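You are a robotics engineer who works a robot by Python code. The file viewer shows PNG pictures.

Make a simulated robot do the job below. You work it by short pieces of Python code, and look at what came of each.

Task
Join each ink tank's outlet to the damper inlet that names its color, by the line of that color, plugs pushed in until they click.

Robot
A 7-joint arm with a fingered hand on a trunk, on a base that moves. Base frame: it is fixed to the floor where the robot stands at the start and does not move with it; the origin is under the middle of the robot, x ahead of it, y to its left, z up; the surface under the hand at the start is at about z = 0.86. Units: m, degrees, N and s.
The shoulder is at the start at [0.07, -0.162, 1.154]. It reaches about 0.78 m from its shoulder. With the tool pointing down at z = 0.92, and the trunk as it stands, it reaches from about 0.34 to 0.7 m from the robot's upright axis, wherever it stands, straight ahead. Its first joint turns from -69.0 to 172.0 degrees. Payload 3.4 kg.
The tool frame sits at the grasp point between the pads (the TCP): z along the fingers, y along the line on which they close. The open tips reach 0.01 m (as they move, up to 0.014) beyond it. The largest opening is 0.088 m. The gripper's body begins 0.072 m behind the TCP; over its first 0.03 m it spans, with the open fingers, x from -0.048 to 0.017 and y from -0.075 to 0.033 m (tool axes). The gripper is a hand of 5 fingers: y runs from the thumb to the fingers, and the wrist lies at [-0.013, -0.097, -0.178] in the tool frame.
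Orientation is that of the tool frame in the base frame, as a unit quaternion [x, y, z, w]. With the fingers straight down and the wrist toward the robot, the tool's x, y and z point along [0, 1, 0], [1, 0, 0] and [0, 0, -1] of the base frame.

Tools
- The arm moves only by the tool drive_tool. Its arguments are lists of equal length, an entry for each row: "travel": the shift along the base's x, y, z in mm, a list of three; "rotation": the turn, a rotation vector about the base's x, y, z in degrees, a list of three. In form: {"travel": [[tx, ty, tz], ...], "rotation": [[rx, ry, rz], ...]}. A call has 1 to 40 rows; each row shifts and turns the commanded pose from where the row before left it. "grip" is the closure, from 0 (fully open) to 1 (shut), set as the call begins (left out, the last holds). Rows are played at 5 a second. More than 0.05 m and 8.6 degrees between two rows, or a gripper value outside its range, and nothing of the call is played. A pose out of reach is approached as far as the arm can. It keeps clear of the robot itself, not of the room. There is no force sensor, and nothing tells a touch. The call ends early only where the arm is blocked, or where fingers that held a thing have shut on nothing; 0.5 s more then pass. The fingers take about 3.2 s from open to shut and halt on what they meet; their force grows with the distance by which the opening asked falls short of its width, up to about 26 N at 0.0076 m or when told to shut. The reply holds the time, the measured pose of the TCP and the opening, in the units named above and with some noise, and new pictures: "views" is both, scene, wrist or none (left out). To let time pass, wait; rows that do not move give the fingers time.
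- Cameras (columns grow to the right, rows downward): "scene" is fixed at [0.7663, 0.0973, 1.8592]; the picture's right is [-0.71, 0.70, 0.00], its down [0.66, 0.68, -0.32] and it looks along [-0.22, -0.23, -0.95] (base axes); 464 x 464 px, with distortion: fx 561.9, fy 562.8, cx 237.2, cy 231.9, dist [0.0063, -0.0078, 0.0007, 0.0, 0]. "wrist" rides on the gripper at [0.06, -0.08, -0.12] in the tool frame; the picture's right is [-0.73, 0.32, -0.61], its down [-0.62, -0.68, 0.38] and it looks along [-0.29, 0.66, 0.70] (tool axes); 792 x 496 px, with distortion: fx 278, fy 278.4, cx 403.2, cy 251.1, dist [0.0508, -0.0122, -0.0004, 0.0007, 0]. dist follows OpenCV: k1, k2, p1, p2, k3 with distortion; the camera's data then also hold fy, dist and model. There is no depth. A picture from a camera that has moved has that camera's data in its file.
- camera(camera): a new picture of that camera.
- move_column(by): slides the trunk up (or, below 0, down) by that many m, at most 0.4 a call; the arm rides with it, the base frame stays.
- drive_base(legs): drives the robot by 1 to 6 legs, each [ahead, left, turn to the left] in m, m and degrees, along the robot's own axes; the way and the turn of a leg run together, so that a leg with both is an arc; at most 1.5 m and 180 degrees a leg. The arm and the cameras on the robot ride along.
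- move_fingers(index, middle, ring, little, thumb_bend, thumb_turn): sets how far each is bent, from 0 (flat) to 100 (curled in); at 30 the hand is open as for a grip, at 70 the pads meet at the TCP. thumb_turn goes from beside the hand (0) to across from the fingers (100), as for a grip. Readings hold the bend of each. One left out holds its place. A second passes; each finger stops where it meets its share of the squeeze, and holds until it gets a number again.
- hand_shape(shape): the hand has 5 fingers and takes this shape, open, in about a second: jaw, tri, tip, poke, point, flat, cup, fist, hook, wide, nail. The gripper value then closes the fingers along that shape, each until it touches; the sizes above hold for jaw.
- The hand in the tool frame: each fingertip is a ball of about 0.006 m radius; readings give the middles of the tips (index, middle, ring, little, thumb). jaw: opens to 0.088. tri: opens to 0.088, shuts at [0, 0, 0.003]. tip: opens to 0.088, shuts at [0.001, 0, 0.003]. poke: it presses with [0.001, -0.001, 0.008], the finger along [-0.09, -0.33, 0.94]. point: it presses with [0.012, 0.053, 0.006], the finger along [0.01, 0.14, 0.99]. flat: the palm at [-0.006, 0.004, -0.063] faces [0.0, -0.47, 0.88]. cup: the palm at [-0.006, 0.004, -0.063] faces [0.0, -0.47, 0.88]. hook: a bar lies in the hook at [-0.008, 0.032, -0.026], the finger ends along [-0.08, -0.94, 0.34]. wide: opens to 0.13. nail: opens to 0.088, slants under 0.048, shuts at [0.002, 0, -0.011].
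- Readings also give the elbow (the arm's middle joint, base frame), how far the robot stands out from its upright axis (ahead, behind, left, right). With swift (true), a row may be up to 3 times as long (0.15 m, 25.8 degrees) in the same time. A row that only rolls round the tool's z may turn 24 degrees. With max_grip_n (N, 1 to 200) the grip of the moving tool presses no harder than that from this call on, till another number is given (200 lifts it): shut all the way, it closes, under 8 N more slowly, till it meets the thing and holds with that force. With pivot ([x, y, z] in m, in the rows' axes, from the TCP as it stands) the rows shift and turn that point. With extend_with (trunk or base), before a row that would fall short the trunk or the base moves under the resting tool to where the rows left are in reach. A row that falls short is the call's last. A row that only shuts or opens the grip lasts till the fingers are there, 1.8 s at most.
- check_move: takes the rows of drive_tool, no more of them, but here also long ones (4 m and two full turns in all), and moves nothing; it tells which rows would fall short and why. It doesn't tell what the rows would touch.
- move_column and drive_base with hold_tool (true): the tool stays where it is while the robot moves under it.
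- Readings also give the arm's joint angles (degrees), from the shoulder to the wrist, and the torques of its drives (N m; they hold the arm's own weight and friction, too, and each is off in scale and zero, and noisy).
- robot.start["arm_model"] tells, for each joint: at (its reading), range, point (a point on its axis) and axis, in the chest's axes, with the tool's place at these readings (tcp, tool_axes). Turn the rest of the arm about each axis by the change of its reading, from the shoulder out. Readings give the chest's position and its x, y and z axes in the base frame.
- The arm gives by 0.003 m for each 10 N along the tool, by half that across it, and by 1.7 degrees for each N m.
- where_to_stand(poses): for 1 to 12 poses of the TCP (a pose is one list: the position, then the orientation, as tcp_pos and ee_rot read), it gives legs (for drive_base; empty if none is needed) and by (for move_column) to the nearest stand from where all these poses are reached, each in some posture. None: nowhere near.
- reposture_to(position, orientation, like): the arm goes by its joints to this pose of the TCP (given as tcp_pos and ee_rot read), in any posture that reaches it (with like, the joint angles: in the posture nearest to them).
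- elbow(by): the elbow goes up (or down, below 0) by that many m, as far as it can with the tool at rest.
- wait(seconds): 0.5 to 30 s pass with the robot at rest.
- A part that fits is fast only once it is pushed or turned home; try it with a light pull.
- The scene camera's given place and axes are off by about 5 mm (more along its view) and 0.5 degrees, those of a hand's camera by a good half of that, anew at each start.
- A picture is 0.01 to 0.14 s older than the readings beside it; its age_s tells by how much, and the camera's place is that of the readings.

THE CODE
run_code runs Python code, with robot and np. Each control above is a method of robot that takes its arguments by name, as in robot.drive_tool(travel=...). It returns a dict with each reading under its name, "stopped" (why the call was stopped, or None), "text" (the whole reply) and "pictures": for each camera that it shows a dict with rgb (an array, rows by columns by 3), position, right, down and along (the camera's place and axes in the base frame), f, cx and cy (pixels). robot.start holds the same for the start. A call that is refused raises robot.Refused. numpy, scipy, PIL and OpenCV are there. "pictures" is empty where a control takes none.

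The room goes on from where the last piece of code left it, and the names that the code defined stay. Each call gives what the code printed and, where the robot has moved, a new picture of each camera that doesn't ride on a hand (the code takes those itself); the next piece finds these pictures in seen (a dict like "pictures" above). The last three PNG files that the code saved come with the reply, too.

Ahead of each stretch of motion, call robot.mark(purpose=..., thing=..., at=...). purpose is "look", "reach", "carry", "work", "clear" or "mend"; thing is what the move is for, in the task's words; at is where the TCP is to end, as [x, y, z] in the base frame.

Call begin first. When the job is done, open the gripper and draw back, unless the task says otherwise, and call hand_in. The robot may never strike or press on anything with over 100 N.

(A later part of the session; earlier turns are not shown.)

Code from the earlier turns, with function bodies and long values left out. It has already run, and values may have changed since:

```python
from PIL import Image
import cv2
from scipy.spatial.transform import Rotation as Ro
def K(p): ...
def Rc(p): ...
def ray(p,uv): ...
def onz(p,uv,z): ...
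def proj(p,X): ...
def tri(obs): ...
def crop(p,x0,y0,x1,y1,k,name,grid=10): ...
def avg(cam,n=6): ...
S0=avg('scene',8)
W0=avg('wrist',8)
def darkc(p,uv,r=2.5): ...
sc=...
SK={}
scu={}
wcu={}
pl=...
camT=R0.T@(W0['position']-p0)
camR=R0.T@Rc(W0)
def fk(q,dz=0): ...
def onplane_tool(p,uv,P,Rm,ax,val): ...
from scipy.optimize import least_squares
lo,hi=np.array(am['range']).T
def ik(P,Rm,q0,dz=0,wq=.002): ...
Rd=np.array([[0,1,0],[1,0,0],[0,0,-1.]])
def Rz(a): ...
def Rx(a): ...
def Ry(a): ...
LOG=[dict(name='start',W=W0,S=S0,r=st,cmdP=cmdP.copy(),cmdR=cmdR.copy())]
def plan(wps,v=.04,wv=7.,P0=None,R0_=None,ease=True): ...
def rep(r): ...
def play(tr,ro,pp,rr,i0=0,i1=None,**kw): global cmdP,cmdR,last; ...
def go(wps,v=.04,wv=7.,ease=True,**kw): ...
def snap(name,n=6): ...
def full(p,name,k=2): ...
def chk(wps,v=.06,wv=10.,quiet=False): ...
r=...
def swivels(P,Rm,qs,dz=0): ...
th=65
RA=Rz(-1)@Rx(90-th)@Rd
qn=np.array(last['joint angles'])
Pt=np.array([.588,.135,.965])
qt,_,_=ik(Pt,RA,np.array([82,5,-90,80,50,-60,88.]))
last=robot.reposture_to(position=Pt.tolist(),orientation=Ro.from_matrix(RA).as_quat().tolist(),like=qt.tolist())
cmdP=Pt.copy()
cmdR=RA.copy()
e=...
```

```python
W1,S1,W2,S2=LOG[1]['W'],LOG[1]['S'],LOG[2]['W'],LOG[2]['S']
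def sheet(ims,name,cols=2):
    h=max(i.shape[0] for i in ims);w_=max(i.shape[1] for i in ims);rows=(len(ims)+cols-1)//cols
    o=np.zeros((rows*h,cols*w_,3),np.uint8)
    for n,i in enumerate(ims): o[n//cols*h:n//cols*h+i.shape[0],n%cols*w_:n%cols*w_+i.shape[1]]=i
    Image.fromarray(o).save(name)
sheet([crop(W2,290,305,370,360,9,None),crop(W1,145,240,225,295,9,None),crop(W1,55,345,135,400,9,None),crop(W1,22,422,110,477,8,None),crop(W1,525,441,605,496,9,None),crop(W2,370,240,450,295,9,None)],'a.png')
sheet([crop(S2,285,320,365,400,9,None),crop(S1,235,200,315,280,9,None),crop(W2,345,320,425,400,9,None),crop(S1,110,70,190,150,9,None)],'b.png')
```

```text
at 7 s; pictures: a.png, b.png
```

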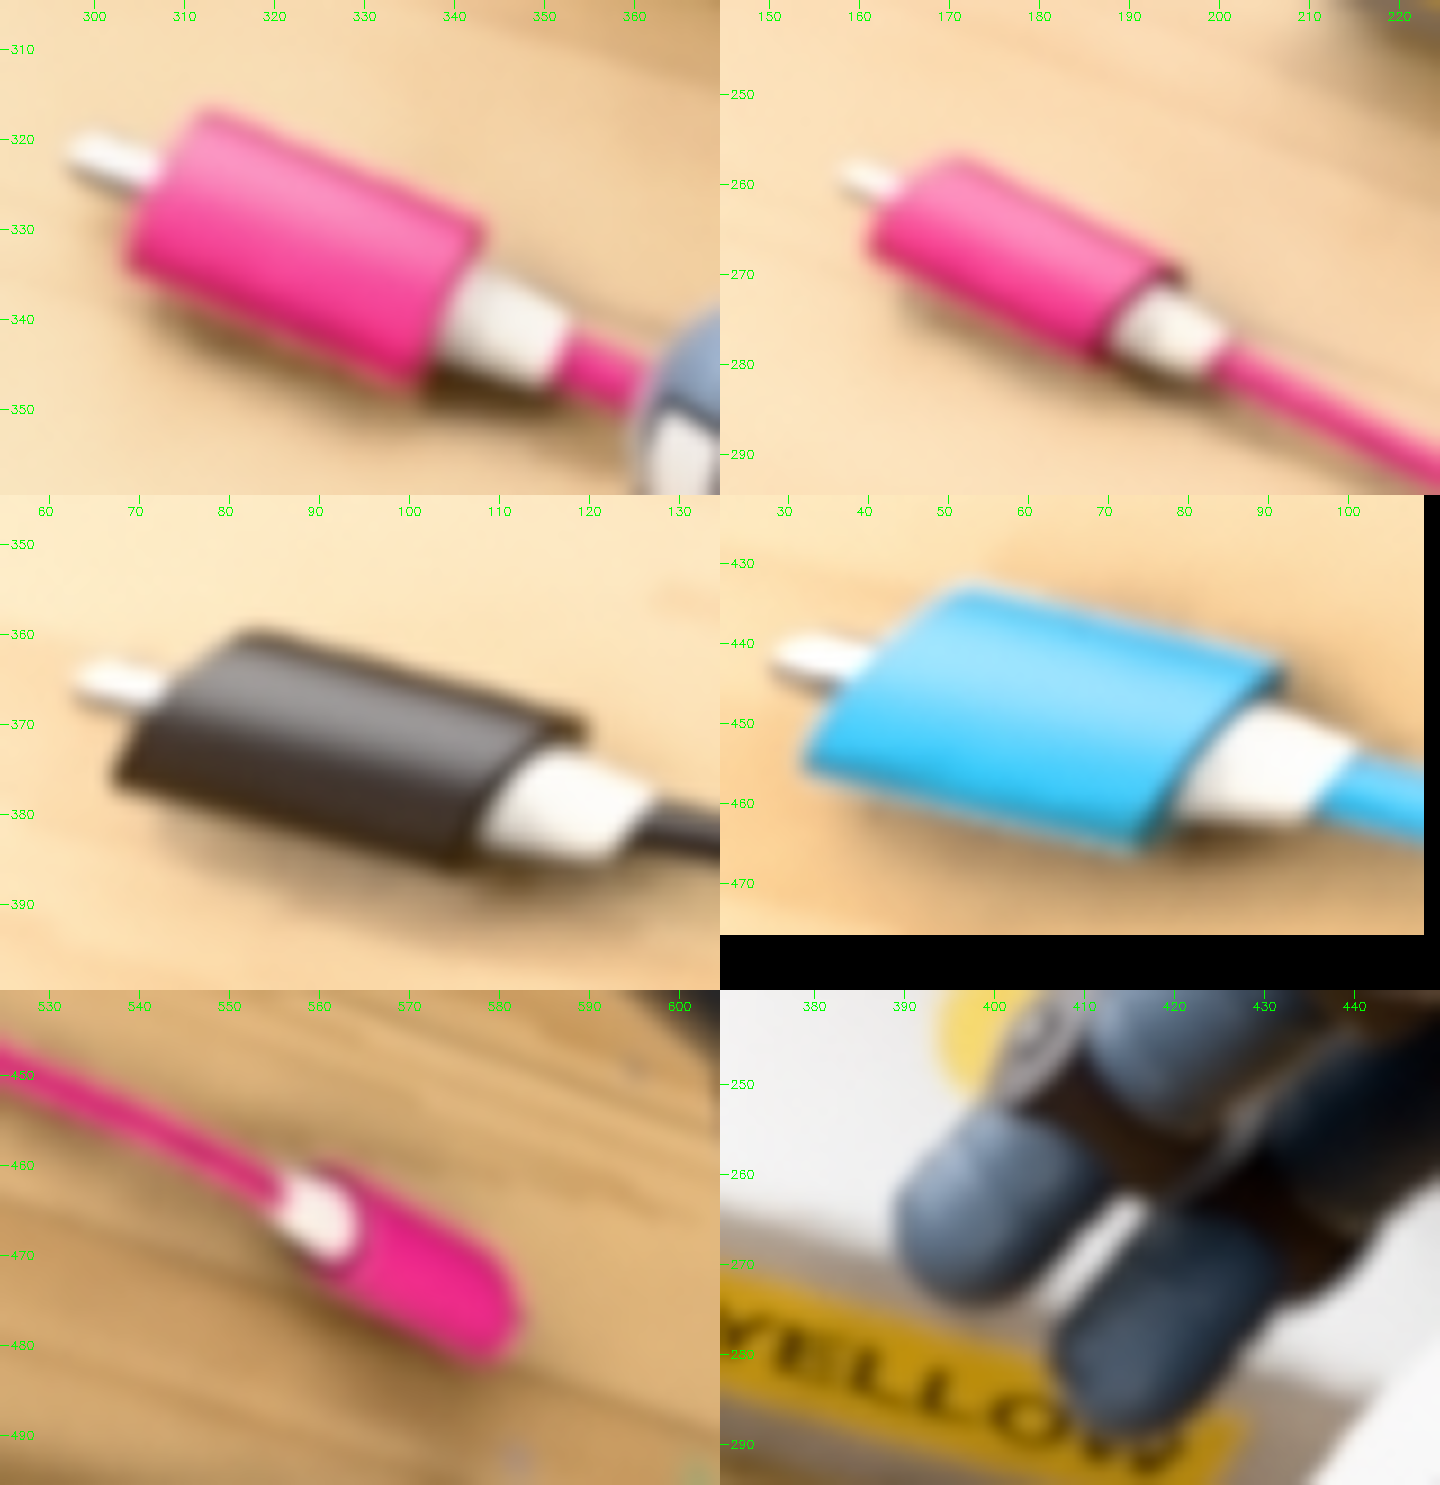

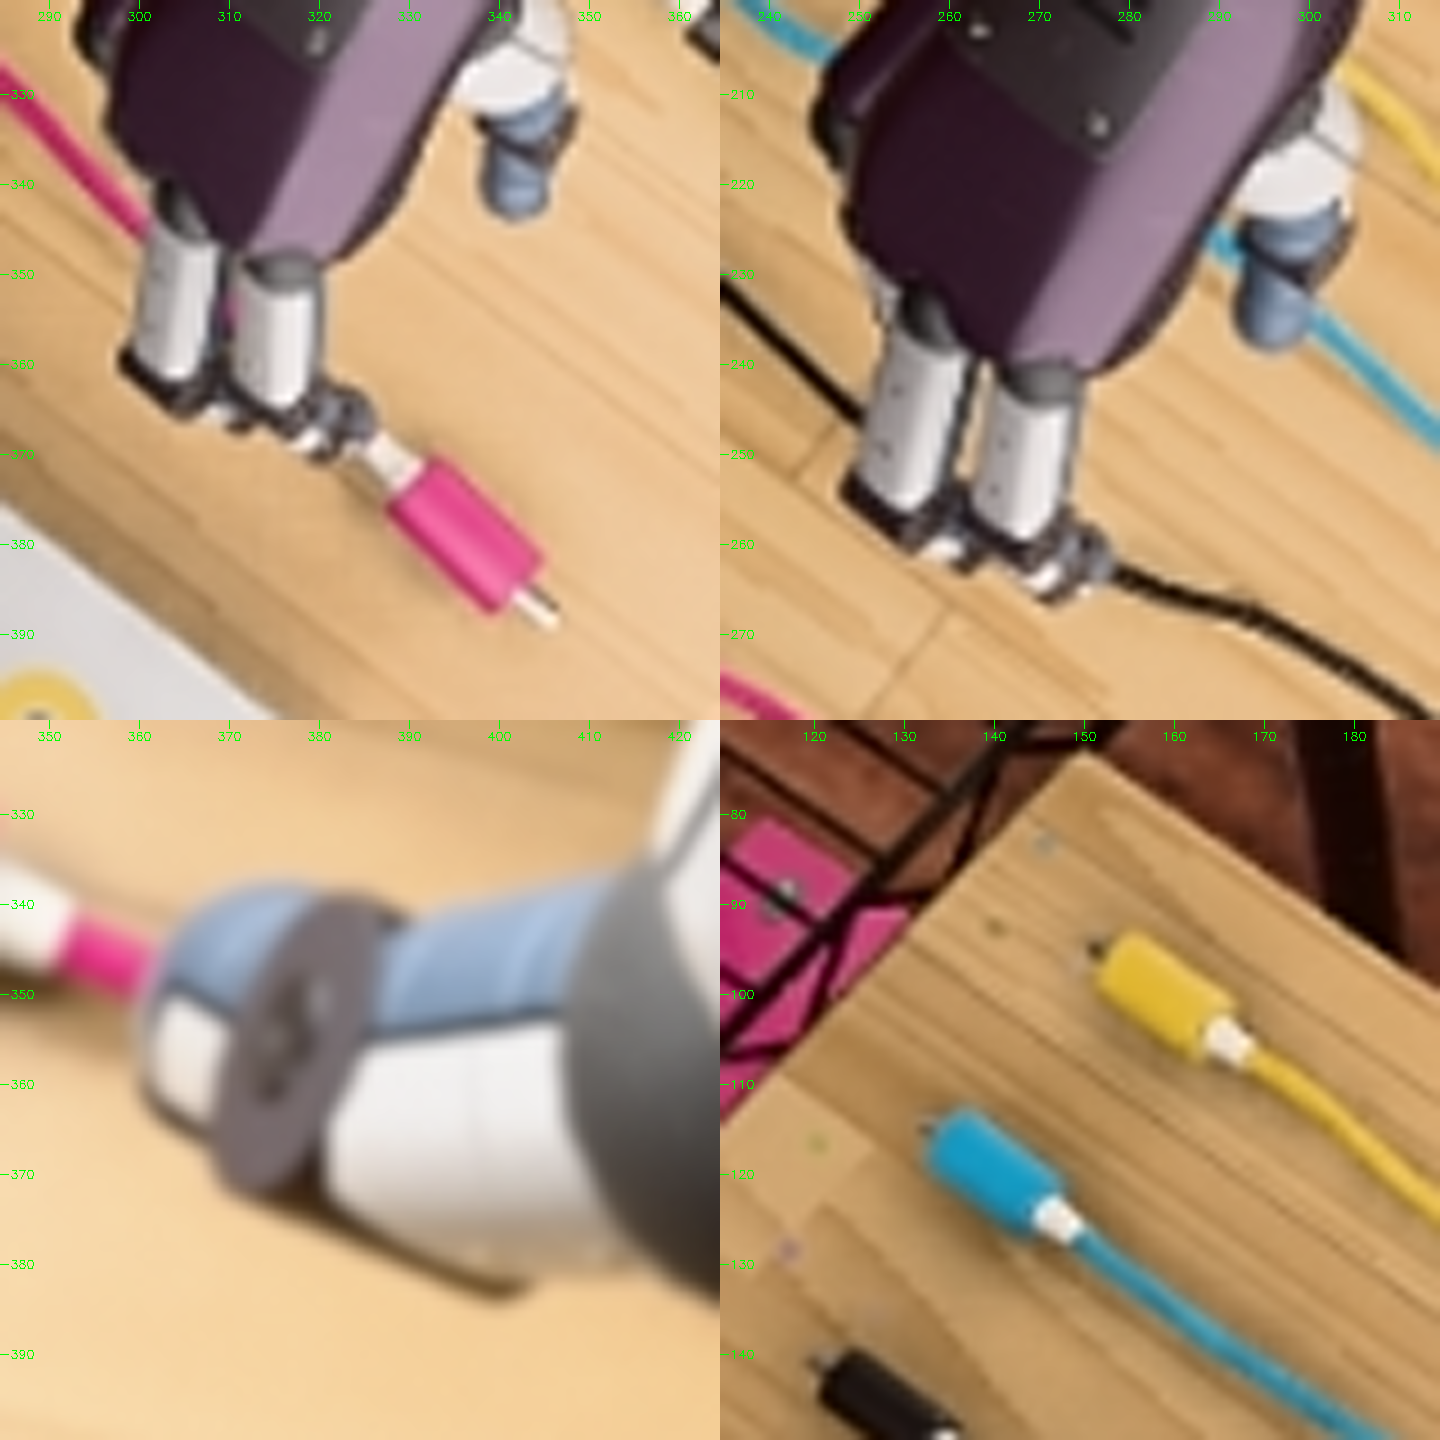

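```python
from scipy.ndimage import map_coordinates, gaussian_filter1d
def samp(rgb,uv):
    return np.stack([map_coordinates(rgb[...,c],[uv[...,1],uv[...,0]],order=1,mode='nearest') for c in range(3)],-1)
def edge(rgb,uv,n,rng):
    t=np.arange(-rng-1.5,rng+1.51,.1); pr=samp(rgb,uv[:,None,:]+t[None,:,None]*n[:,None,:])
    g=np.linalg.norm(gaussian_filter1d(pr,6,axis=1,order=1),axis=2)*10; g[:,np.abs(t)>rng]=0
    i=g.argmax(1); ok=(np.abs(t[i])<rng-.15)&(g.max(1)>4)
    return uv+t[i][:,None]*n,ok,g.max(1)
RR=.0115
def ringfit(p,X,rad=None,mask=None,rng=2.5):
    X=np.array(X,float);r=RR if rad is None else rad;an=np.linspace(0,2*np.pi,60,endpoint=False);d=np.c_[np.cos(an),np.sin(an),0*an]
    for it in range(4):
        uv=proj(p,X+r*d);tg=np.roll(uv,-1,0)-np.roll(uv,1,0);n=np.c_[tg[:,1],-tg[:,0]];n/=np.linalg.norm(n,axis=1)[:,None]
        E,ok,g=edge(p['rgb'],uv,n,rng if it<2 else 1.5)
        if mask is not None: ok&=mask(uv)
        f=lambda x:((proj(p,np.r_[x[:2]/1000,X[2]]+(x[2]/1000 if rad is None else rad)*d)-E)*n).sum(1)[ok]
        s_=least_squares(f,np.r_[X[:2],r]*1000,loss='cauchy',f_scale=.3);X[:2]=s_.x[:2]/1000
        if rad is None:r=s_.x[2]/1000
    return proj(p,X)[0],r,np.median(np.abs(s_.fun)),ok.sum()
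PB,PLn,PP,PR=.007,.027,.0095,.002
def plugpts(o,F,a,rb=None,L=None):
    rb=PB if rb is None else rb;L=PLn if L is None else L
    v=o-F;vp=v-a*(v@a);D=np.linalg.norm(vp);e1=vp/D;e2=np.cross(a,e1);al=np.arccos(rb/D)
    P=[];T=[];kind=[]
    for sg in(1,-1):
        for t in np.linspace(.1,.9,13): P.append(F-a*L*t+rb*(e1*np.cos(al)+sg*e2*np.sin(al)));T.append(a);kind.append('s')
    for an in np.linspace(-1.15,1.15,11):
        if abs(an)>.4:
            sg=1 if v@a<0 else -1
            P.append(F+rb*(sg*e1*np.cos(an)+e2*np.sin(an)));T.append(-sg*e1*np.sin(an)+e2*np.cos(an));kind.append('f')
    for an in (-1.1,-1.0,-.9,.9,1.0,1.1):
        sg=-1 if (v+a*L)@a<0 else 1
        P.append(F-a*L+rb*(sg*e1*np.cos(an)+e2*np.sin(an)));T.append(-sg*e1*np.sin(an)+e2*np.cos(an));kind.append('r')
    return np.array(P),np.array(T),np.array(kind)
def plugfit(cams,F,a,prior=None,masks=None,free=False,rng=3.,its=5):
    F=np.array(F,float);a=np.array(a,float);a/=np.linalg.norm(a);rb,L=PB,PLn
    for it in range(its):
        ms=[]
        for i,p in enumerate(cams):
            P,T,kd=plugpts(p['position'],F,a,rb,L);uv=proj(p,P);tg=proj(p,P+T*1e-4)-uv;n=np.c_[tg[:,1],-tg[:,0]];n/=np.linalg.norm(n,axis=1)[:,None]
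            E,ok,g=edge(p['rgb'],uv,n,(rng if it<2 else 2.) if p['f']<400 else min(rng,2.) if it<2 else 1.3)
            if masks and masks[i] is not None: ok&=masks[i](P,uv,kd)
            ms.append((E,n,ok))
        b1=np.cross(a,[.3,.5,.8]);b1/=np.linalg.norm(b1);b2=np.cross(a,b1)
        def un(x):
            aa=a+(b1*x[3]+b2*x[4])/30;return F+x[:3]/1000,aa/np.linalg.norm(aa),rb+x[5]/1000*free,L+x[6]/1000*free
        def f(x):
            F_,a_,r_,L_=un(x);res=[]
            for p,(E,n,ok) in zip(cams,ms):
                d=((proj(p,plugpts(p['position'],F_,a_,r_,L_)[0])-E)*n).sum(1)[ok]/.4
                res.append(np.sign(d)*np.sqrt(np.log1p(d*d)))
            if prior: res.append(prior(F_,a_))
            res.append(x*.01);return np.concatenate(res)
        s_=least_squares(f,np.zeros(7),diff_step=None);F,a,rb,L=un(s_.x)
    return dict(F=F,a=a,rb=rb,L=L,ms=ms,rms=np.sqrt(np.mean(s_.fun**2)))
def showplug(p,fit,i=None,half=36,k=9,extra=None):
    F,a=fit['F'],fit['a'];c=proj(p,F-a*.008)[0];H,Wd=p['rgb'].shape[:2]
    x0=int(np.clip(c[0]-half,0,Wd-2*half));y0=int(np.clip(c[1]-half,0,H-2*half));im=crop(p,x0,y0,x0+2*half,y0+2*half,k,None)
    px=lambda uv:tuple(int(round(t)) for t in (np.array(uv)-[x0,y0]+.5)*k)
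    b1=np.cross(a,[.3,.5,.8]);b1/=np.linalg.norm(b1);b2=np.cross(a,b1);an=np.linspace(0,6.283,30);cir=np.outer(np.cos(an),b1)+np.outer(np.sin(an),b2)
    for uv in proj(p,np.r_[plugpts(p['position'],F,a)[0],F+cir*PB,F-a*PLn+cir*PB,F+a*PP+cir[::2]*PR*.8,[F+a*PP]]): cv2.circle(im,px(uv),1,(0,255,0),-1)
    if i is not None:
        E,n,ok=fit['ms'][i]
        for uv in E[ok]: cv2.circle(im,px(uv),3,(0,0,255),1)
    if extra is not None:
        for uv in proj(p,extra): cv2.circle(im,px(uv),2,(255,0,0),-1)
    return im
OBS=[]  # (frame idx or -1 for scene, name, uv, sigma)
for k in sc:
    for fi,p,uv in [(-1,S0,scu[k]),(0,W0,wcu[k])]+([(1,W1,{'tY':(259,217.5),'tK':(315.7,242),'tC':(367,264)}[k])] if k in('tY','tK','tC') else []):
        u,r,m,n=ringfit(p,onz(p,uv,.903));OBS.append((fi,k,u,.15));print(k,fi,u,round(r*1000,2),round(m,2),n)
ims=[]
for nm,fi,p,fr,re in [('M+',2,W2,(308,325.5),(339.5,338.7)),('M+',1,W1,(166,262.5),(192,275.3)),('K+',1,W1,(74.5,368),(112.5,377.7)),('C+',1,W1,(41.5,444),(84,454)),('M-',1,W1,(577.5,475),(560,466.5)),('C-',0,W0,(395,434),(380,428)),('Y-',0,W0,(385,485),(367,481))]+[(k,-1,S1,v[1],v[0]) for k,v in list(pl.items())+[('Y-',((164.5,104),(154,96)))]]:
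    F=onz(p,fr,.868);a=F-onz(p,re,.868)
    ft=plugfit([p],F,a,prior=lambda F,a:np.array([(F[2]-.868)*1e4,a[2]*300]),free=True)
    print(nm,fi,ft['F'],ft['a'],round(ft['rb']*2000,2),round(ft['L']*1000,2),round(ft['rms'],2))
    OBS.append((fi,nm,proj(p,ft['F']-ft['a']*ft['L']/2)[0],.25))
    ims.append(showplug(p,ft,0,36,5) if fi>=0 else showplug(p,ft,0,18,10))
sheet(ims,'a.png',4)
```

```text
tY -1 [288.9252 401.3503] 11.26 0.05 60
tY 0 [83.9405 39.9557] 11.38 0.1 60
tY 1 [258.9113 217.2941] 11.39 0.0 60
tK -1 [252.4364 372.6401] 11.24 0.0 60
tK 0 [157.9108  90.0783] 11.09 0.01 60
tK 1 [315.6651 241.7764] 10.82 0.01 60
tC -1 [217.1296 344.856 ] 11.16 0.09 60
tC 0 [220.6253 132.4792] 10.85 0.1 60
tC 1 [366.6549 263.8365] 10.97 0.01 60
tM -1 [182.9315 317.935 ] 11.17 0.01 60
tM 0 [273.5004 168.2133] 10.7 0.09 60
dK -1 [134.5541 279.8134] 11.56 0.1 60
dK 0 [337.3696 211.2652] 12.26 0.09 60
dY -1 [108.8738 259.7063] 11.63 0.1 60
dY 0 [367.1049 231.3448] 12.35 0.1 60
dM -1 [ 83.8892 240.0865] 11.7 0.1 60
dM 0 [393.8732 249.4929] 12.48 0.1 60
dC -1 [ 59.4095 220.815 ] 11.5 0.1 60
dC 0 [418.4337 266.0668] 12.52 0.18 60
M+ 2 [0.5948 0.1917 0.868 ] [ 0.0002  1.     -0.0001] 15.71 27.58 0.37
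M+ 1 [0.5965 0.1936 0.868 ] [-0.0022  1.     -0.    ] 15.53 27.51 0.35
K+ 1 [0.482  0.1718 0.868 ] [-0.1303  0.9915  0.0001] 15.32 27.69 0.35
C+ 1 [0.4329 0.1449 0.868 ] [-0.1242  0.9923 -0.0001] 15.62 25.25 0.37
M- 1 [ 0.6011 -0.4101  0.868 ] [ 0.0203 -0.9998 -0.    ] 15.26 23.81 0.35
C- 0 [ 0.5029 -0.4529  0.868 ] [ 0.1111 -0.9938 -0.0001] 16.36 26.04 0.37
Y- 0 [ 0.4452 -0.461   0.868 ] [ 0.1251 -0.9921 -0.    ] 16.31 26.11 0.31
Y+ -1 [0.3769 0.1259 0.868 ] [-0.1327  0.9912 -0.    ] 14.02 26.52 0.4
C+ -1 [0.4398 0.134  0.868 ] [-0.1066  0.9943 -0.    ] 15.56 27.26 0.29
K+ -1 [0.4873 0.1599 0.868 ] [-0.1184  0.993  -0.    ] 15.76 26.77 0.24
M+ -1 [0.5986 0.1809 0.868 ] [ 0.0014  1.     -0.0001] 15.97 26.79 0.23
C- -1 [ 0.5097 -0.4555  0.868 ] [ 0.1243 -0.9922 -0.    ] 15.52 23.09 0.38
K- -1 [ 0.5656 -0.4285  0.868 ] [ 0.1284 -0.9917  0.    ] 15.05 27.47 0.34
M- -1 [ 0.604  -0.4126  0.868 ] [ 0.0051 -1.     -0.    ] 15.41 24.31 0.4
Y- -1 [ 0.4527 -0.4632  0.868 ] [ 0.1249 -0.9922 -0.    ] 15.18 26.65 0.31
at 7 s; pictures: a.png
```

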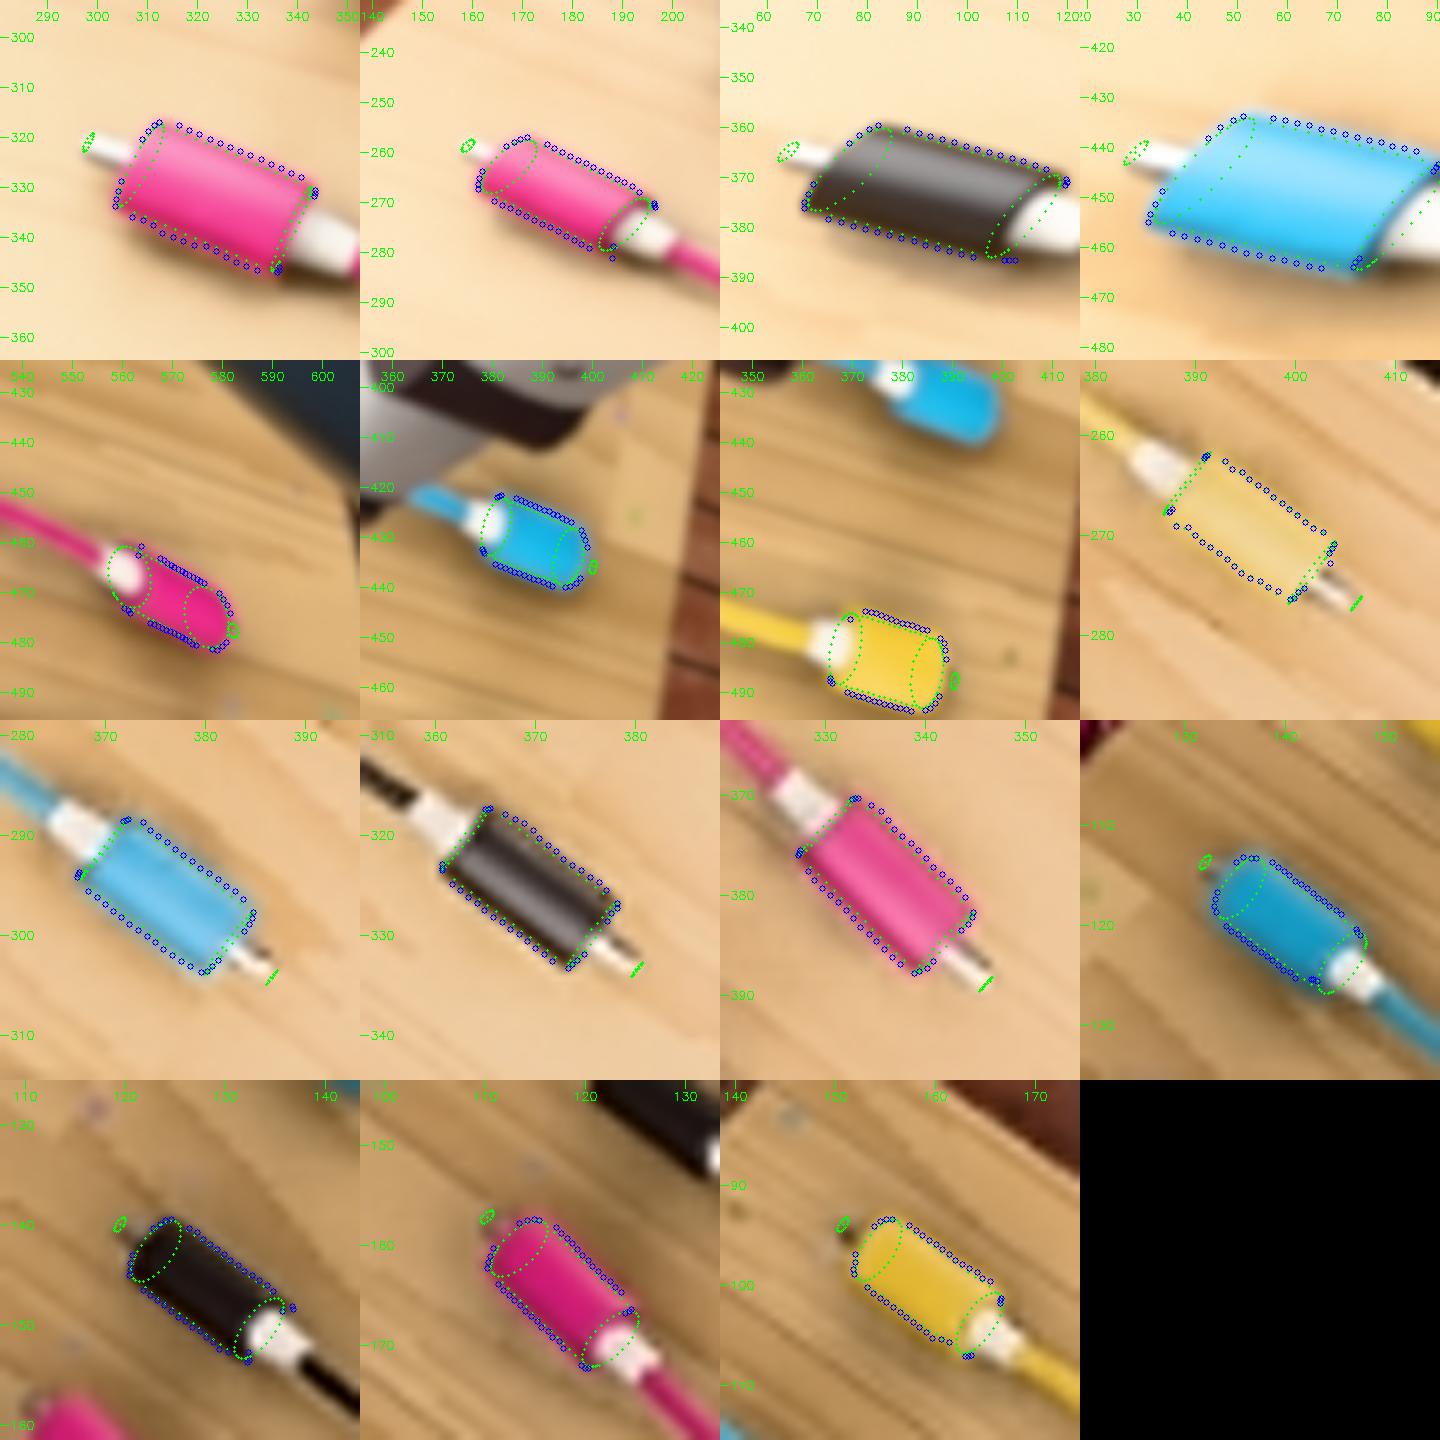

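```python
PB,PLn,PP=.0078,.0265,.009
OBS=[o for o in OBS if o[1][0] in 'td']
for nm,fi,p,fr,re in [('M+',2,W2,(308,325.5),(339.5,338.7)),('M+',1,W1,(166,262.5),(192,275.3)),('K+',1,W1,(74.5,368),(112.5,377.7)),('C+',1,W1,(41.5,444),(84,454)),('M-',1,W1,(577.5,475),(560,466.5)),('C-',0,W0,(395,434),(380,428)),('Y-',0,W0,(385,485),(367,481))]+[(k,-1,S1,v[1],v[0]) for k,v in list(pl.items())+[('Y-',((164.5,104),(154,96)))]]:
    F=onz(p,fr,.868);a=F-onz(p,re,.868)
    ft=plugfit([p],F,a,prior=lambda F,a:np.array([(F[2]-.868)*1e4,a[2]*300]),masks=[lambda P,uv,kd:kd!='r'])
    OBS.append((fi,nm,proj(p,ft['F'])[0],.25))
# tool-frame points: (frame, cam, point, uv, sigma)
tp=lambda i,j:np.array(LOG[i]['r']['fingertips'][j])
TOBS=[(2,'W',tp(2,0),(398,265.3),.4),(2,'W',tp(2,1),(415.2,280.8),.4),(0,'W',tp(0,0),(412.3,240.6),.6),(0,'W',tp(0,1),(428,254.3),.8),(0,'W',tp(0,2),(445.3,264.8),.8),
(2,'S',tp(2,4),(341.8,340.2),.35),(1,'S',tp(1,4),(295.8,234.2),.35),(1,'S',tp(1,0),(274,261.5),.6),(2,'S',tp(2,0),(322.6,366.2),.6),(0,'S',tp(0,0),(185.8,133.8),.6),(0,'S',tp(0,4),(232.6,89.3),.6),
(0,'S','screw',(204.9,71.8),.25),(1,'S','screw',(276.7,213.5),.25),(2,'S','screw',(319.8,324.3),.3)]
def rv(v): return Ro.from_rotvec(np.radians(v)).as_matrix()
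def nominal():
    Ts=[];Rs=[]
    for e in LOG:
        P=np.array(e['r']['tcp_pos']);Rm=Ro.from_quat(e['r']['ee_rot']).as_matrix();Ts.append(Rm.T@(e['W']['position']-P));Rs.append(Rm.T@Rc(e['W']))
    return np.mean(Ts,0),Ro.from_matrix(Rs).mean().as_matrix()
def rawpose(e):
    P=np.array(e['r']['tcp_pos']);Rm=Ro.from_quat(e['r']['ee_rot']).as_matrix()
    R2=Rc(e['W'])@camR.T;P2=e['W']['position']-R2@camT
    return (P+P2)/2,Ro.from_matrix([Rm,R2]).mean([.4,.6]).as_matrix()
def mk(p,pos,Rm):
    q=dict(p);q['position']=pos;q['right'],q['down'],q['along']=Rm.T;return q
CAL=dict(s=np.zeros(6),m=np.zeros(6),f={})
def scam(p,c=None):
    s_=(c or CAL)['s'];return mk(p,S0['position']+s_[:3]/1000,rv(s_[3:])@Rc(S0))
def tpose(i,c=None):
    i%=len(LOG);P,Rm=rawpose(LOG[i]);d=(c or CAL)['f'].get(i,np.zeros(6));return P+d[:3]/1000,rv(d[3:])@Rm
def wcam(i,c=None,pose=None):
    P,Rm=pose or tpose(i,c);m=(c or CAL)['m'];return mk(LOG[i]['W'],P+Rm@(camT+m[:3]/1000),Rm@rv(m[3:])@camR)
PT={}
def ba(verbose=True):
    global camT,camR,CAL
    camT,camR=nominal()
    fr=sorted({o[0] for o in OBS if o[0]>=0}|{o[0] for o in TOBS});names=sorted({o[1] for o in OBS})+sorted({o[2] for o in TOBS if isinstance(o[2],str)})
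    for n in names:
        if n not in PT:
            if n=='screw': PT[n]=np.array([0,0.,-.1]);continue
            o=[o for o in OBS if o[1]==n][0];PT[n]=onz(scam(S0) if o[0]<0 else wcam(o[0]),o[2],.9 if n[0] in'td' else .868)
    def un(x):
        c=dict(s=x[:6],m=x[6:12],f={f:x[12+6*j:18+6*j] for j,f in enumerate(fr)});o=12+6*len(fr)
        return c,{n:x[o+3*j:o+3*j+3]/1000 for j,n in enumerate(names)}
    def f(x):
        c,X=un(x);ps={i:tpose(i,c) for i in fr};cams={i:wcam(i,c,ps[i]) for i in fr};cams[-1]=scam(S0,c);r=[]
        for fi,n,uv,sg in OBS: r.append((proj(cams[fi],X[n])[0]-uv)/sg)
        for fi,cm,pt,uv,sg in TOBS:
            P,Rm=ps[fi];r.append((proj(cams[fi if cm=='W' else -1],P+Rm@(X[pt] if isinstance(pt,str) else pt))[0]-uv)/sg)
        r+=[c['s']/[5,5,8,.5,.5,.5],c['m']/[3,3,3,.3,.3,.3]]+[d/[.35,.35,.35,.1,.1,.1] for d in c['f'].values()]
        for g in(['tY','tK','tC','tM'],['dK','dY','dM','dC']):
            A=np.array([X[k] for k in g])*1000;r+=[np.diff(A,2,axis=0).ravel()/.05,np.diff(A[:,2])/.05]
        r.append(np.diff([X[k][2]*1000 for k in names if k[-1] in'+-'])/.2)
        return np.concatenate(r)
    x0=np.r_[CAL['s'],CAL['m'],np.concatenate([CAL['f'].get(i,np.zeros(6)) for i in fr]),np.concatenate([PT[n] for n in names])*1000]
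    s_=least_squares(f,x0,loss='soft_l1',f_scale=2,max_nfev=15);CAL,X=un(s_.x);PT.update(X);sd=np.sqrt(np.diag(np.linalg.pinv(s_.jac.T@s_.jac)));cs,Xs=un(sd)
    print('cost',s_.cost,len(s_.fun)-len(x0),'scene',CAL['s'].round(2),'mount',CAL['m'].round(2),'+-',cs['m'].round(2))
    if verbose:
        for n in names: print(n,X[n],(Xs[n]*1000).round(2))
        for i in fr: print(i,CAL['f'][i].round(2))
    for o,r in zip(OBS+TOBS,s_.fun[:2*len(OBS+TOBS)].reshape(-1,2)):
        if np.abs(r).max()>2.2: print('res',o[:2],r.round(1))
ba()
```

```text
cost 842.859917896304 70 scene [-0.1   0.18  0.48  0.03 -0.03 -0.32] mount [ 0.18  1.13  1.34  0.04 -0.05  0.27] +- [0.91 1.19 1.08 0.25 0.19 0.24]
C+ [0.4329 0.1445 0.868 ] [1.63 1.64 2.9 ]
C- [ 0.5032 -0.4532  0.868 ] [2.88 3.33 2.89]
K+ [0.4823 0.1709 0.8679] [1.41 1.73 2.89]
K- [ 0.5655 -0.4281  0.868 ] [2.82 3.17 2.89]
M+ [0.5948 0.1912 0.868 ] [1.33 0.95 2.89]
M- [ 0.6009 -0.4103  0.8681] [1.96 2.54 2.89]
Y+ [0.3779 0.1261 0.8681] [2.57 2.17 2.89]
Y- [ 0.4456 -0.4613  0.8681] [3.22 3.6  2.9 ]
dC [ 0.757  -0.3726  0.9001] [1.95 2.31 2.52]
dK [ 0.732  -0.1946  0.9001] [1.28 1.5  2.52]
dM [ 0.7486 -0.3133  0.9001] [1.66 1.98 2.52]
dY [ 0.7403 -0.254   0.9001] [1.43 1.7  2.52]
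tC [ 0.7062 -0.0116  0.9002] [1.11 1.33 2.51]
tK [0.6959 0.0624 0.9002] [1.18 1.41 2.51]
tM [ 0.7166 -0.0856  0.9002] [1.13 1.31 2.51]
tY [0.6855 0.1363 0.9002] [1.32 1.55 2.51]
screw [-0.0001  0.0005 -0.0999] [ 6.97  5.06 16.15]
0 [ 0.9  -0.11 -1.16 -0.91  0.17 -0.47]
1 [ 0.28 -0.56 -0.36 -0.19  0.75 -0.46]
2 [ 0.1  -0.29 -0.    0.06  0.03  0.02]
res (-1, 'tY') [ 0.4 -2.2]
res (1, 'tY') [28.5 22.7]
res (0, 'tK') [3.9 2.8]
res (1, 'tK') [20.6 14.2]
res (0, 'tC') [4.4 3.2]
res (1, 'tC') [14.6  7.1]
res (-1, 'tM') [-2.5  0.2]
res (0, 'tM') [2.6 2. ]
res (-1, 'dK') [-5.7  0.5]
res (-1, 'dY') [-5.9  0.9]
res (0, 'dY') [-3.4 -1. ]
res (-1, 'dM') [-7.   1.2]
res (0, 'dM') [-5.8 -3. ]
res (-1, 'dC') [-7.6  2.1]
res (0, 'dC') [-9.3 -5.3]
res (1, 'M+') [-8.6 -0.3]
res (1, 'K+') [-2.9 -1.8]
res (1, 'M-') [ -4.3 -26.8]
res (0, 'C-') [ -9.8 -13. ]
res (0, 'Y-') [ -9.5 -14.4]
res (-1, 'Y+') [-4. -5.]
res (-1, 'C+') [24.1  1.1]
res (-1, 'K+') [23.3  4.9]
res (-1, 'M+') [22.   6.9]
res (-1, 'C-') [ 5.7 -4.5]
res (-1, 'K-') [-6.1  0.7]
res (-1, 'Y-') [ 5.4 -6.4]
res (2, 'W') [-2.1 -5.8]
res (2, 'W') [-0.7 -7.2]
res (0, 'W') [ 0.8 -2.8]
res (0, 'W') [-0.6 -2.5]
res (2, 'S') [13.1  4.8]
res (1, 'S') [ 6.2 -0.2]
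res (1, 'S') [3.8 1.1]
res (2, 'S') [8.7 3.8]
res (0, 'S') [ 1.8 -8.9]
res (1, 'S') [ 0.5 -7.9]
res (2, 'S') [12.   0.4]
at 7 s; pictures: none, as the robot has not moved
```

```python
def proj(p,X):
    c=(np.atleast_2d(X)-p['position'])@np.array([p['right'],p['down'],p['along']]).T
    x=c[:,0]/c[:,2];y=c[:,1]/c[:,2];r2=x*x+y*y;k1,k2,p1,p2,k3=p['dist'];g=1+k1*r2+k2*r2*r2+k3*r2**3
    return np.c_[p['f']*(x*g+2*p1*x*y+p2*(r2+2*x*x))+p['cx'],p['fy']*(y*g+p1*(r2+2*y*y)+2*p2*x*y)+p['cy']]
class Res: pass
def gn(f,x,its=8,c=2.5):
    x=x.copy()
    for it in range(its):
        r=f(x);J=np.array([(f(x+np.eye(len(x))[j]*1e-3)-r)/1e-3 for j in range(len(x))]).T
        wv=np.ones(len(r)) if it<2 else 1/(1+(r/c)**2)**.25
        x=x-np.linalg.lstsq(J*wv[:,None],r*wv,rcond=None)[0]
    s_=Res();s_.x=x;s_.fun=f(x);s_.jac=J;s_.cost=.5*(s_.fun**2).sum();return s_
def ba(verbose=True,its=6):
    global camT,camR,CAL
    camT,camR=nominal()
    fr=sorted({o[0] for o in OBS if o[0]>=0}|{o[0] for o in TOBS});names=sorted({o[1] for o in OBS})+sorted({o[2] for o in TOBS if isinstance(o[2],str)})
    for n in names:
        if n not in PT:
            o=[o for o in OBS if o[1]==n]
            if not o: PT[n]=np.array([0,0.,-.02]);continue
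            o=o[0];PT[n]=onz(scam(S0) if o[0]<0 else wcam(o[0]),o[2],.9 if n[0] in'td' else .868)
    def un(x):
        c=dict(s=x[:6],m=x[6:12],f={f:x[12+6*j:18+6*j] for j,f in enumerate(fr)});o=12+6*len(fr)
        return c,{n:x[o+3*j:o+3*j+3]/1000 for j,n in enumerate(names)}
    raw={i:rawpose(LOG[i]) for i in fr}
    def f(x):
        c,X=un(x);ps={i:(raw[i][0]+c['f'][i][:3]/1000,rv(c['f'][i][3:])@raw[i][1]) for i in fr};cams={i:wcam(i,c,ps[i]) for i in fr};cams[-1]=scam(S0,c);r=[]
        for fi,n,uv,sg in OBS: r.append((proj(cams[fi],X[n])[0]-uv)/sg)
        for fi,cm,pt,uv,sg in TOBS:
            P,Rm=ps[fi];r.append((proj(cams[fi if cm=='W' else -1],P+Rm@(X[pt] if isinstance(pt,str) else pt))[0]-uv)/sg)
        r+=[c['s']/[5,5,8,.5,.5,.5],c['m']/[3,3,3,.3,.3,.3]]+[d/[.35,.35,.35,.1,.1,.1] for d in c['f'].values()]
        for g in(['tY','tK','tC','tM'],['dK','dY','dM','dC']):
            A=np.array([X[k] for k in g])*1000;r+=[np.diff(A,2,axis=0).ravel()/.05,np.diff(A[:,2])/.05]
        r.append(np.diff([X[k][2]*1000 for k in names if k[-1] in'+-'])/.2)
        return np.concatenate(r)
    x0=np.r_[CAL['s'],CAL['m'],np.concatenate([CAL['f'].get(i,np.zeros(6)) for i in fr]),np.concatenate([PT[n] for n in names])*1000]
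    s_=gn(f,x0,its);CAL,X=un(s_.x);PT.update(X);sd=np.sqrt(np.diag(np.linalg.pinv(s_.jac.T@s_.jac)));cs,Xs=un(sd)
    print('chi2',round(2*s_.cost),len(s_.fun)-len(x0),'scene',CAL['s'].round(2),'mount',CAL['m'].round(2),'+-',cs['m'].round(2))
    if verbose:
        for n in names: print(n,X[n],(Xs[n]*1000).round(2))
        for i in fr: print(i,CAL['f'][i].round(2))
    for o,r in zip(OBS+TOBS,s_.fun[:2*len(OBS+TOBS)].reshape(-1,2)):
        if np.abs(r).max()>2.2: print('res',o[:2],r.round(1))
ba(its=10)
```

```text
chi2 42 70 scene [ 3.67  0.73 12.96  0.46  0.22 -0.13] mount [ 0.47  2.47  2.01 -0.04 -0.1   0.08] +- [0.43 0.62 0.49 0.16 0.09 0.12]
C+ [0.435  0.1438 0.8692] [0.65 0.61 0.96]
C- [ 0.5057 -0.451   0.8692] [1.17 1.13 0.95]
K+ [0.4836 0.1701 0.8692] [0.61 0.61 0.93]
K- [ 0.5625 -0.4234  0.8693] [1.21 1.16 0.92]
M+ [0.5965 0.1913 0.8693] [0.61 0.54 0.91]
M- [ 0.6014 -0.4076  0.8693] [1.13 1.16 0.92]
Y+ [0.3725 0.136  0.8693] [0.9  0.79 0.94]
Y- [ 0.4485 -0.4586  0.8693] [1.19 1.17 0.96]
dC [ 0.7562 -0.3652  0.9066] [1.04 0.85 1.  ]
dK [ 0.7313 -0.1873  0.9066] [0.78 0.54 1.  ]
dM [ 0.7479 -0.3059  0.9066] [0.94 0.73 1.  ]
dY [ 0.7396 -0.2466  0.9066] [0.85 0.62 1.  ]
tC [ 0.7056 -0.0043  0.9068] [0.6  0.39 0.9 ]
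tK [0.6953 0.0699 0.9068] [0.57 0.4  0.9 ]
tM [ 0.716  -0.0786  0.9068] [0.67 0.43 0.9 ]
tY [0.6849 0.1442 0.9068] [0.57 0.46 0.9 ]
screw [ 0.0014  0.001  -0.0972] [2.07 1.45 4.13]
0 [ 0.23 -0.17  0.12  0.08 -0.12 -0.01]
1 [-0.55  0.6  -0.23 -0.12  0.17  0.03]
2 [ 0.23 -0.36  0.09  0.02 -0.03 -0.03]
at 7 s; pictures: none, as the robot has not moved
```

```python
ZT=.8615
TI,TM,TT=np.array([.0085,.0135,.0028]),np.array([-.0076,.0135,.003]),np.array([0,-.0145,.0024])
def grasp(F,a,sg,th=65,roll=5,rear=.0033,clr=0.):
    # sg=+1: pin on the index side (tank ends), -1: pin on the middle-finger side
    a=np.array([a[0],a[1],0.]);a/=np.linalg.norm(a);yaw=np.degrees(np.arctan2(-sg*a[0],sg*a[1]))
    Rm=Rz(yaw)@Ry(-roll)@Rx(sg*(90-th))@Rd;T=np.array([TI,TM,TT])@Rm.T;b=np.cross(a,[0,0,1.])
    P=np.array(F,float)-a*(PLn-rear+(T@a).min());P[2]=ZT+clr-(T[:,2]-[.0057,.0058,.0067]).min()
    return P,Rm
Pg,Rg=grasp(PT['M+'],[0,1,0],1);print(Pg,Pg+np.array([TI,TM,TT])@Rg.T)
robot.mark(purpose='reach',thing='magenta line, tank-end plug',at=Pg.tolist())
go([(Pg+[0,-.003,.025],Rg),(Pg,Rg)],v=.018,grip=.68)
e=snap('M+ at');print(last['fingertips'],last['bend'])
Wc,Sc=wcam(-1),scam(e['S']);ft=dict(F=PT['M+'],a=np.array([0,1,0.]))
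P,Rm=tpose(-1);tipsW=P+np.array(last['fingertips'])@Rm.T
sheet([showplug(Wc,ft,None,60,6,tipsW),showplug(Sc,ft,None,30,12,tipsW)],'a.png')
```

```text
[0.5965 0.1737 0.872 ] [[0.6098 0.1826 0.8743]
 [0.6104 0.1681 0.8673]
 [0.5822 0.1747 0.8686]]
t 8.8 stopped None tcp [0.5957 0.174  0.8715] err mm [-0.8  0.3 -0.5] rot err [-0.15  0.2  -0.07] gap 0.0259
  q [74.8, 1.6, -94.3, 69.4, 36.0, -49.3, 95.8] tau [14.89, -1.65, 3.74, 0.61, -0.44, 0.3, 0.03] chest [0.0009, -0.001, 1.1532]
[[0.0072, 0.02, 0.0037], [-0.0068, 0.0204, 0.0038], [-0.021, -0.0061, -0.0454], [-0.0314, -0.0073, -0.0522], [0.0004, -0.02, 0.0026]] [56.0, 57.0, 95.0, 96.0, 58.0, 100.0]
at 9 s; pictures: scene, a.png
```

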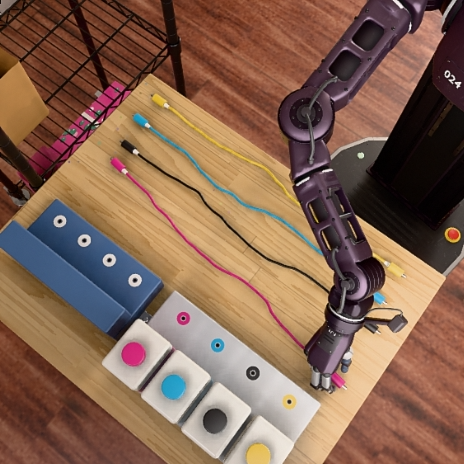

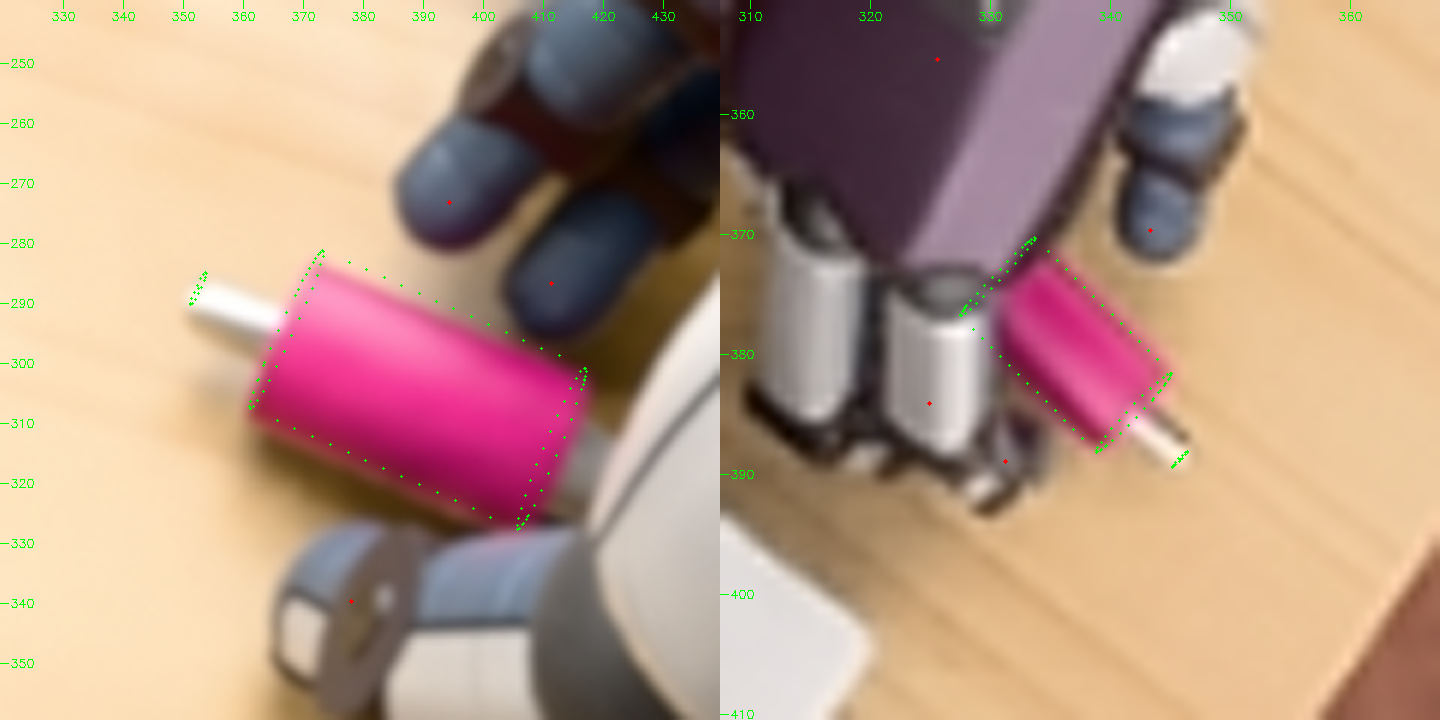

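```python
ft=plugfit([Wc],PT['M+'],[0,1,0],prior=lambda F,a:np.array([(F[2]-.8693)*1e3,a[2]*300]),masks=[lambda P,uv,kd:uv[:,1]<323],free=True);print({k:v for k,v in ft.items() if k!='ms'})
OBS.append((3,'M+',proj(Wc,ft['F'])[0],.25))
TOBS+=[(3,'W',tp(3,0),(394.6,271.7),.4),(3,'W',tp(3,1),(412.4,286.8),.4),(3,'S',tp(3,4),(343.8,368.9),.35)]
ba(False,4);print(PT['M+']);P,Rm=tpose(3);print(P+np.array(last['fingertips'])@Rm.T)
def hold(n=1,**kw):
    global last
    last=robot.drive_tool(travel=[[0,0,0]]*n,rotation=[[0,0,0]]*n,**kw);rep(last);print('  ',last['fingertips'],last['bend']);return last
hold(1,grip=1.)
e=snap('M+ shut')
Wc,Sc=wcam(-1),scam(e['S']);ft=dict(F=PT['M+'],a=np.array([0,1,0.]))
P,Rm=tpose(-1);tipsW=P+np.array(last['fingertips'])@Rm.T
sheet([showplug(Wc,ft,None,60,6,tipsW),showplug(Sc,ft,None,30,12,tipsW)],'a.png');print(last['text'])
```

```text
{'F': array([0.5948, 0.1911, 0.8693]), 'a': array([-0.0167,  0.9999, -0.0001]), 'rb': np.float64(0.007926966676251555), 'L': np.float64(0.02704357744990582), 'rms': np.float64(0.4018737570633853)}
chi2 69 78 scene [ 3.57  1.04 13.74  0.44  0.17 -0.13] mount [ 0.16  3.22  2.33  0.08 -0.14  0.11] +- [0.4  0.53 0.44 0.13 0.09 0.12]
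res (3, 'W') [-0.2  3.1]
[0.5967 0.1914 0.8673]
[[0.6155 0.1827 0.8733]
 [0.6164 0.17   0.8674]
 [0.5867 0.1364 0.9037]
 [0.5853 0.1241 0.9054]
 [0.5758 0.176  0.8681]]
t 10.3 stopped None tcp [0.5948 0.1748 0.8724] err mm [-1.7  1.1  0.4] rot err [ 0.01  0.2  -0.07] gap 0.0084
  q [74.8, 1.6, -94.3, 69.3, 36.0, -49.3, 95.7] tau [13.54, -0.9, 3.1, -0.02, -0.37, 0.15, -0.02] chest [0.0005, -0.001, 1.1532]
   [[0.0085, 0.0088, 0.0033], [-0.008, 0.0111, 0.0029], [-0.0211, -0.0056, -0.0495], [-0.0299, -0.007, -0.0547], [0.0002, -0.0105, 0.0021]] [66.0, 66.0, 98.0, 99.0, 65.0, 100.0]
time_s: 10.3
tcp_pos: [0.5948, 0.1748, 0.8724]
ee_rot: [0.684, 0.696, 0.182, -0.124]
finger_gap: 0.0084
shape: tri
bend: [66.0, 66.0, 98.0, 99.0, 65.0, 100.0]
fingertips: [[0.0085, 0.0088, 0.0033], [-0.008, 0.0111, 0.0029], [-0.0211, -0.0056, -0.0495], [-0.0299, -0.007, -0.0547], [0.0002, -0.0105, 0.0021]]
joint angles: [74.8, 1.6, -94.3, 69.3, 36.0, -49.3, 95.7]
joint torques: [13.54, -0.9, 3.1, -0.02, -0.37, 0.15, -0.02]
elbow: [0.366, -0.1456, 1.0699]
joints allow a turn about the tool's z of: [60.0, -80.0]
trunk travel left (down, up): [-0.64, 0.3]
robot x, y, heading: [-0.0018, 0.0009, 0.1]
stands out: [0.638, 0.261, 0.261, 0.261]
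chest position: [0.0005, -0.001, 1.1532]
chest axes: [[1.0, 0.0001, -0.0007], [-0.0001, 1.0, 0.0006], [0.0007, -0.0006, 1.0]]
at 10 s; pictures: scene, a.png
```

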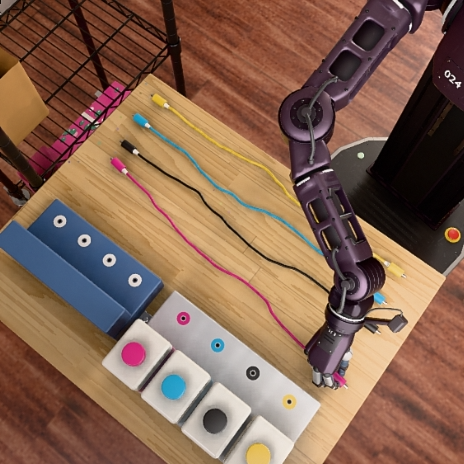

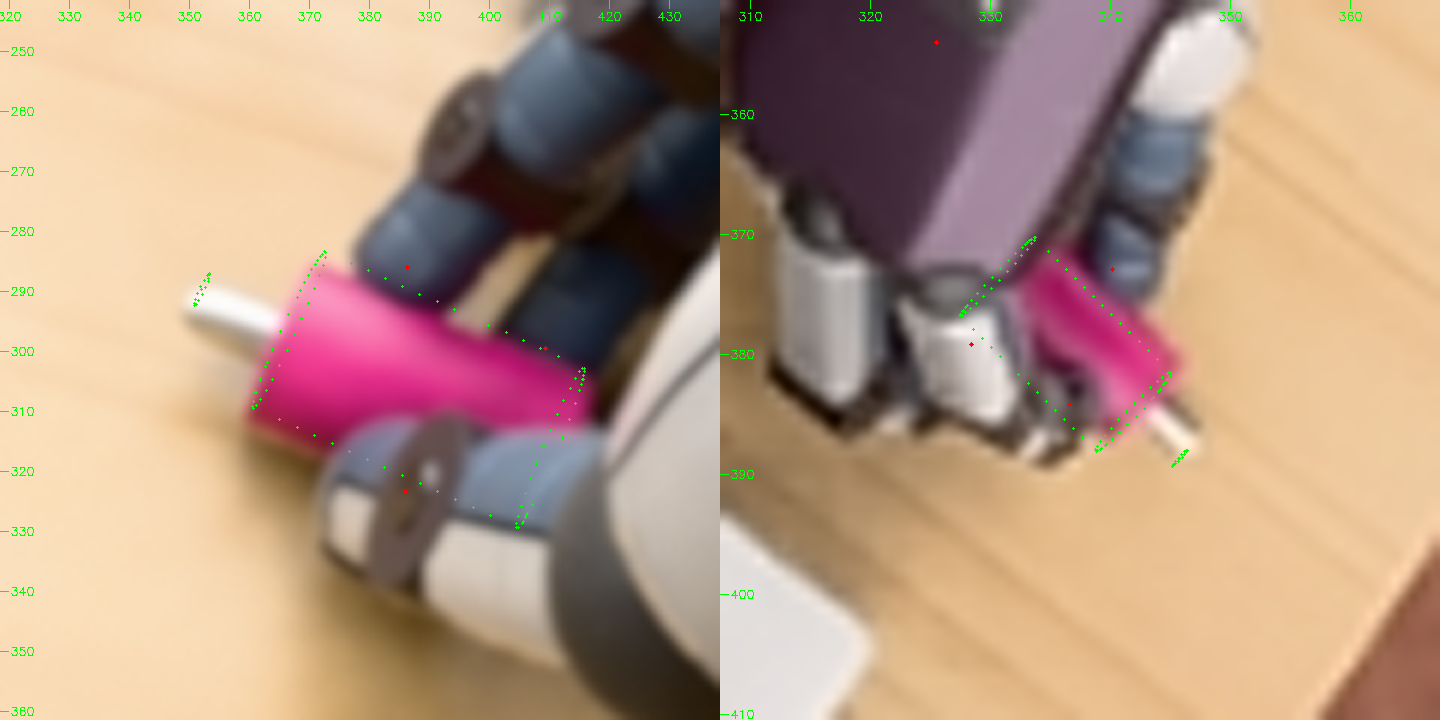

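```python
robot.mark(purpose='carry',thing='magenta line, tank-end plug',at=(PT['tM']+[0,0,.03]).tolist())
go([(cmdP+[0,-.004,.035],cmdR)],v=.012);print(last['fingertips'],last['bend'])
e=snap('M+ lift')
Wc,Sc=wcam(-1),scam(e['S']);P,Rm=tpose(-1);ft=dict(F=PT['M+']+[-.001,-.004,.035],a=np.array([0,1,0.]))
tipsW=P+np.array(last['fingertips'])@Rm.T
sheet([showplug(Wc,ft,None,60,6,tipsW),showplug(Sc,ft,None,30,12,tipsW)],'a.png');full(Wc,'w.png')
```

```text
t 11.7 stopped stopped in row 5: the held thing left the tool; the commanded pose is now the measured one tcp [0.596  0.1696 0.9061] err mm [-0.5 -0.1 -0.9] rot err [ 0.01  0.2  -0.07] gap 0.0
  q [78.0, 3.2, -92.1, 73.0, 39.2, -52.8, 94.0] tau [15.1, -1.64, 3.74, 0.25, -0.45, 0.34, -0.02] chest [0.001, -0.0011, 1.1532]
time_s: 11.7
tcp_pos: [0.596, 0.1696, 0.9061]
ee_rot: [0.684, 0.696, 0.182, -0.124]
finger_gap: 0.0
shape: tri
bend: [67.0, 72.0, 95.0, 96.0, 70.0, 100.0]
fingertips: [[0.0087, 0.0054, 0.0042], [-0.0084, 0.0004, 0.0023], [-0.0211, -0.0061, -0.0472], [-0.0302, -0.0078, -0.0518], [0.0017, 0.0006, 0.001]]
joint angles: [78.0, 3.2, -92.1, 73.0, 39.2, -52.8, 94.0]
joint torques: [15.1, -1.64, 3.74, 0.25, -0.45, 0.34, -0.02]
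elbow: [0.3728, -0.1487, 1.0881]
joints allow a turn about the tool's z of: [60.0, -40.0]
trunk travel left (down, up): [-0.64, 0.3]
robot x, y, heading: [-0.0018, 0.0009, 0.1]
stands out: [0.631, 0.261, 0.261, 0.261]
chest position: [0.001, -0.0011, 1.1532]
chest axes: [[1.0, 0.0, -0.0012], [0.0, 1.0, 0.0007], [0.0012, -0.0007, 1.0]]
stopped in row 5: the held thing left the tool; the commanded pose is now the measured one
[[0.0087, 0.0054, 0.0042], [-0.0084, 0.0004, 0.0023], [-0.0211, -0.0061, -0.0472], [-0.0302, -0.0078, -0.0518], [0.0017, 0.0006, 0.001]] [67.0, 72.0, 95.0, 96.0, 70.0, 100.0]
at 12 s; pictures: scene, a.png, w.png
```

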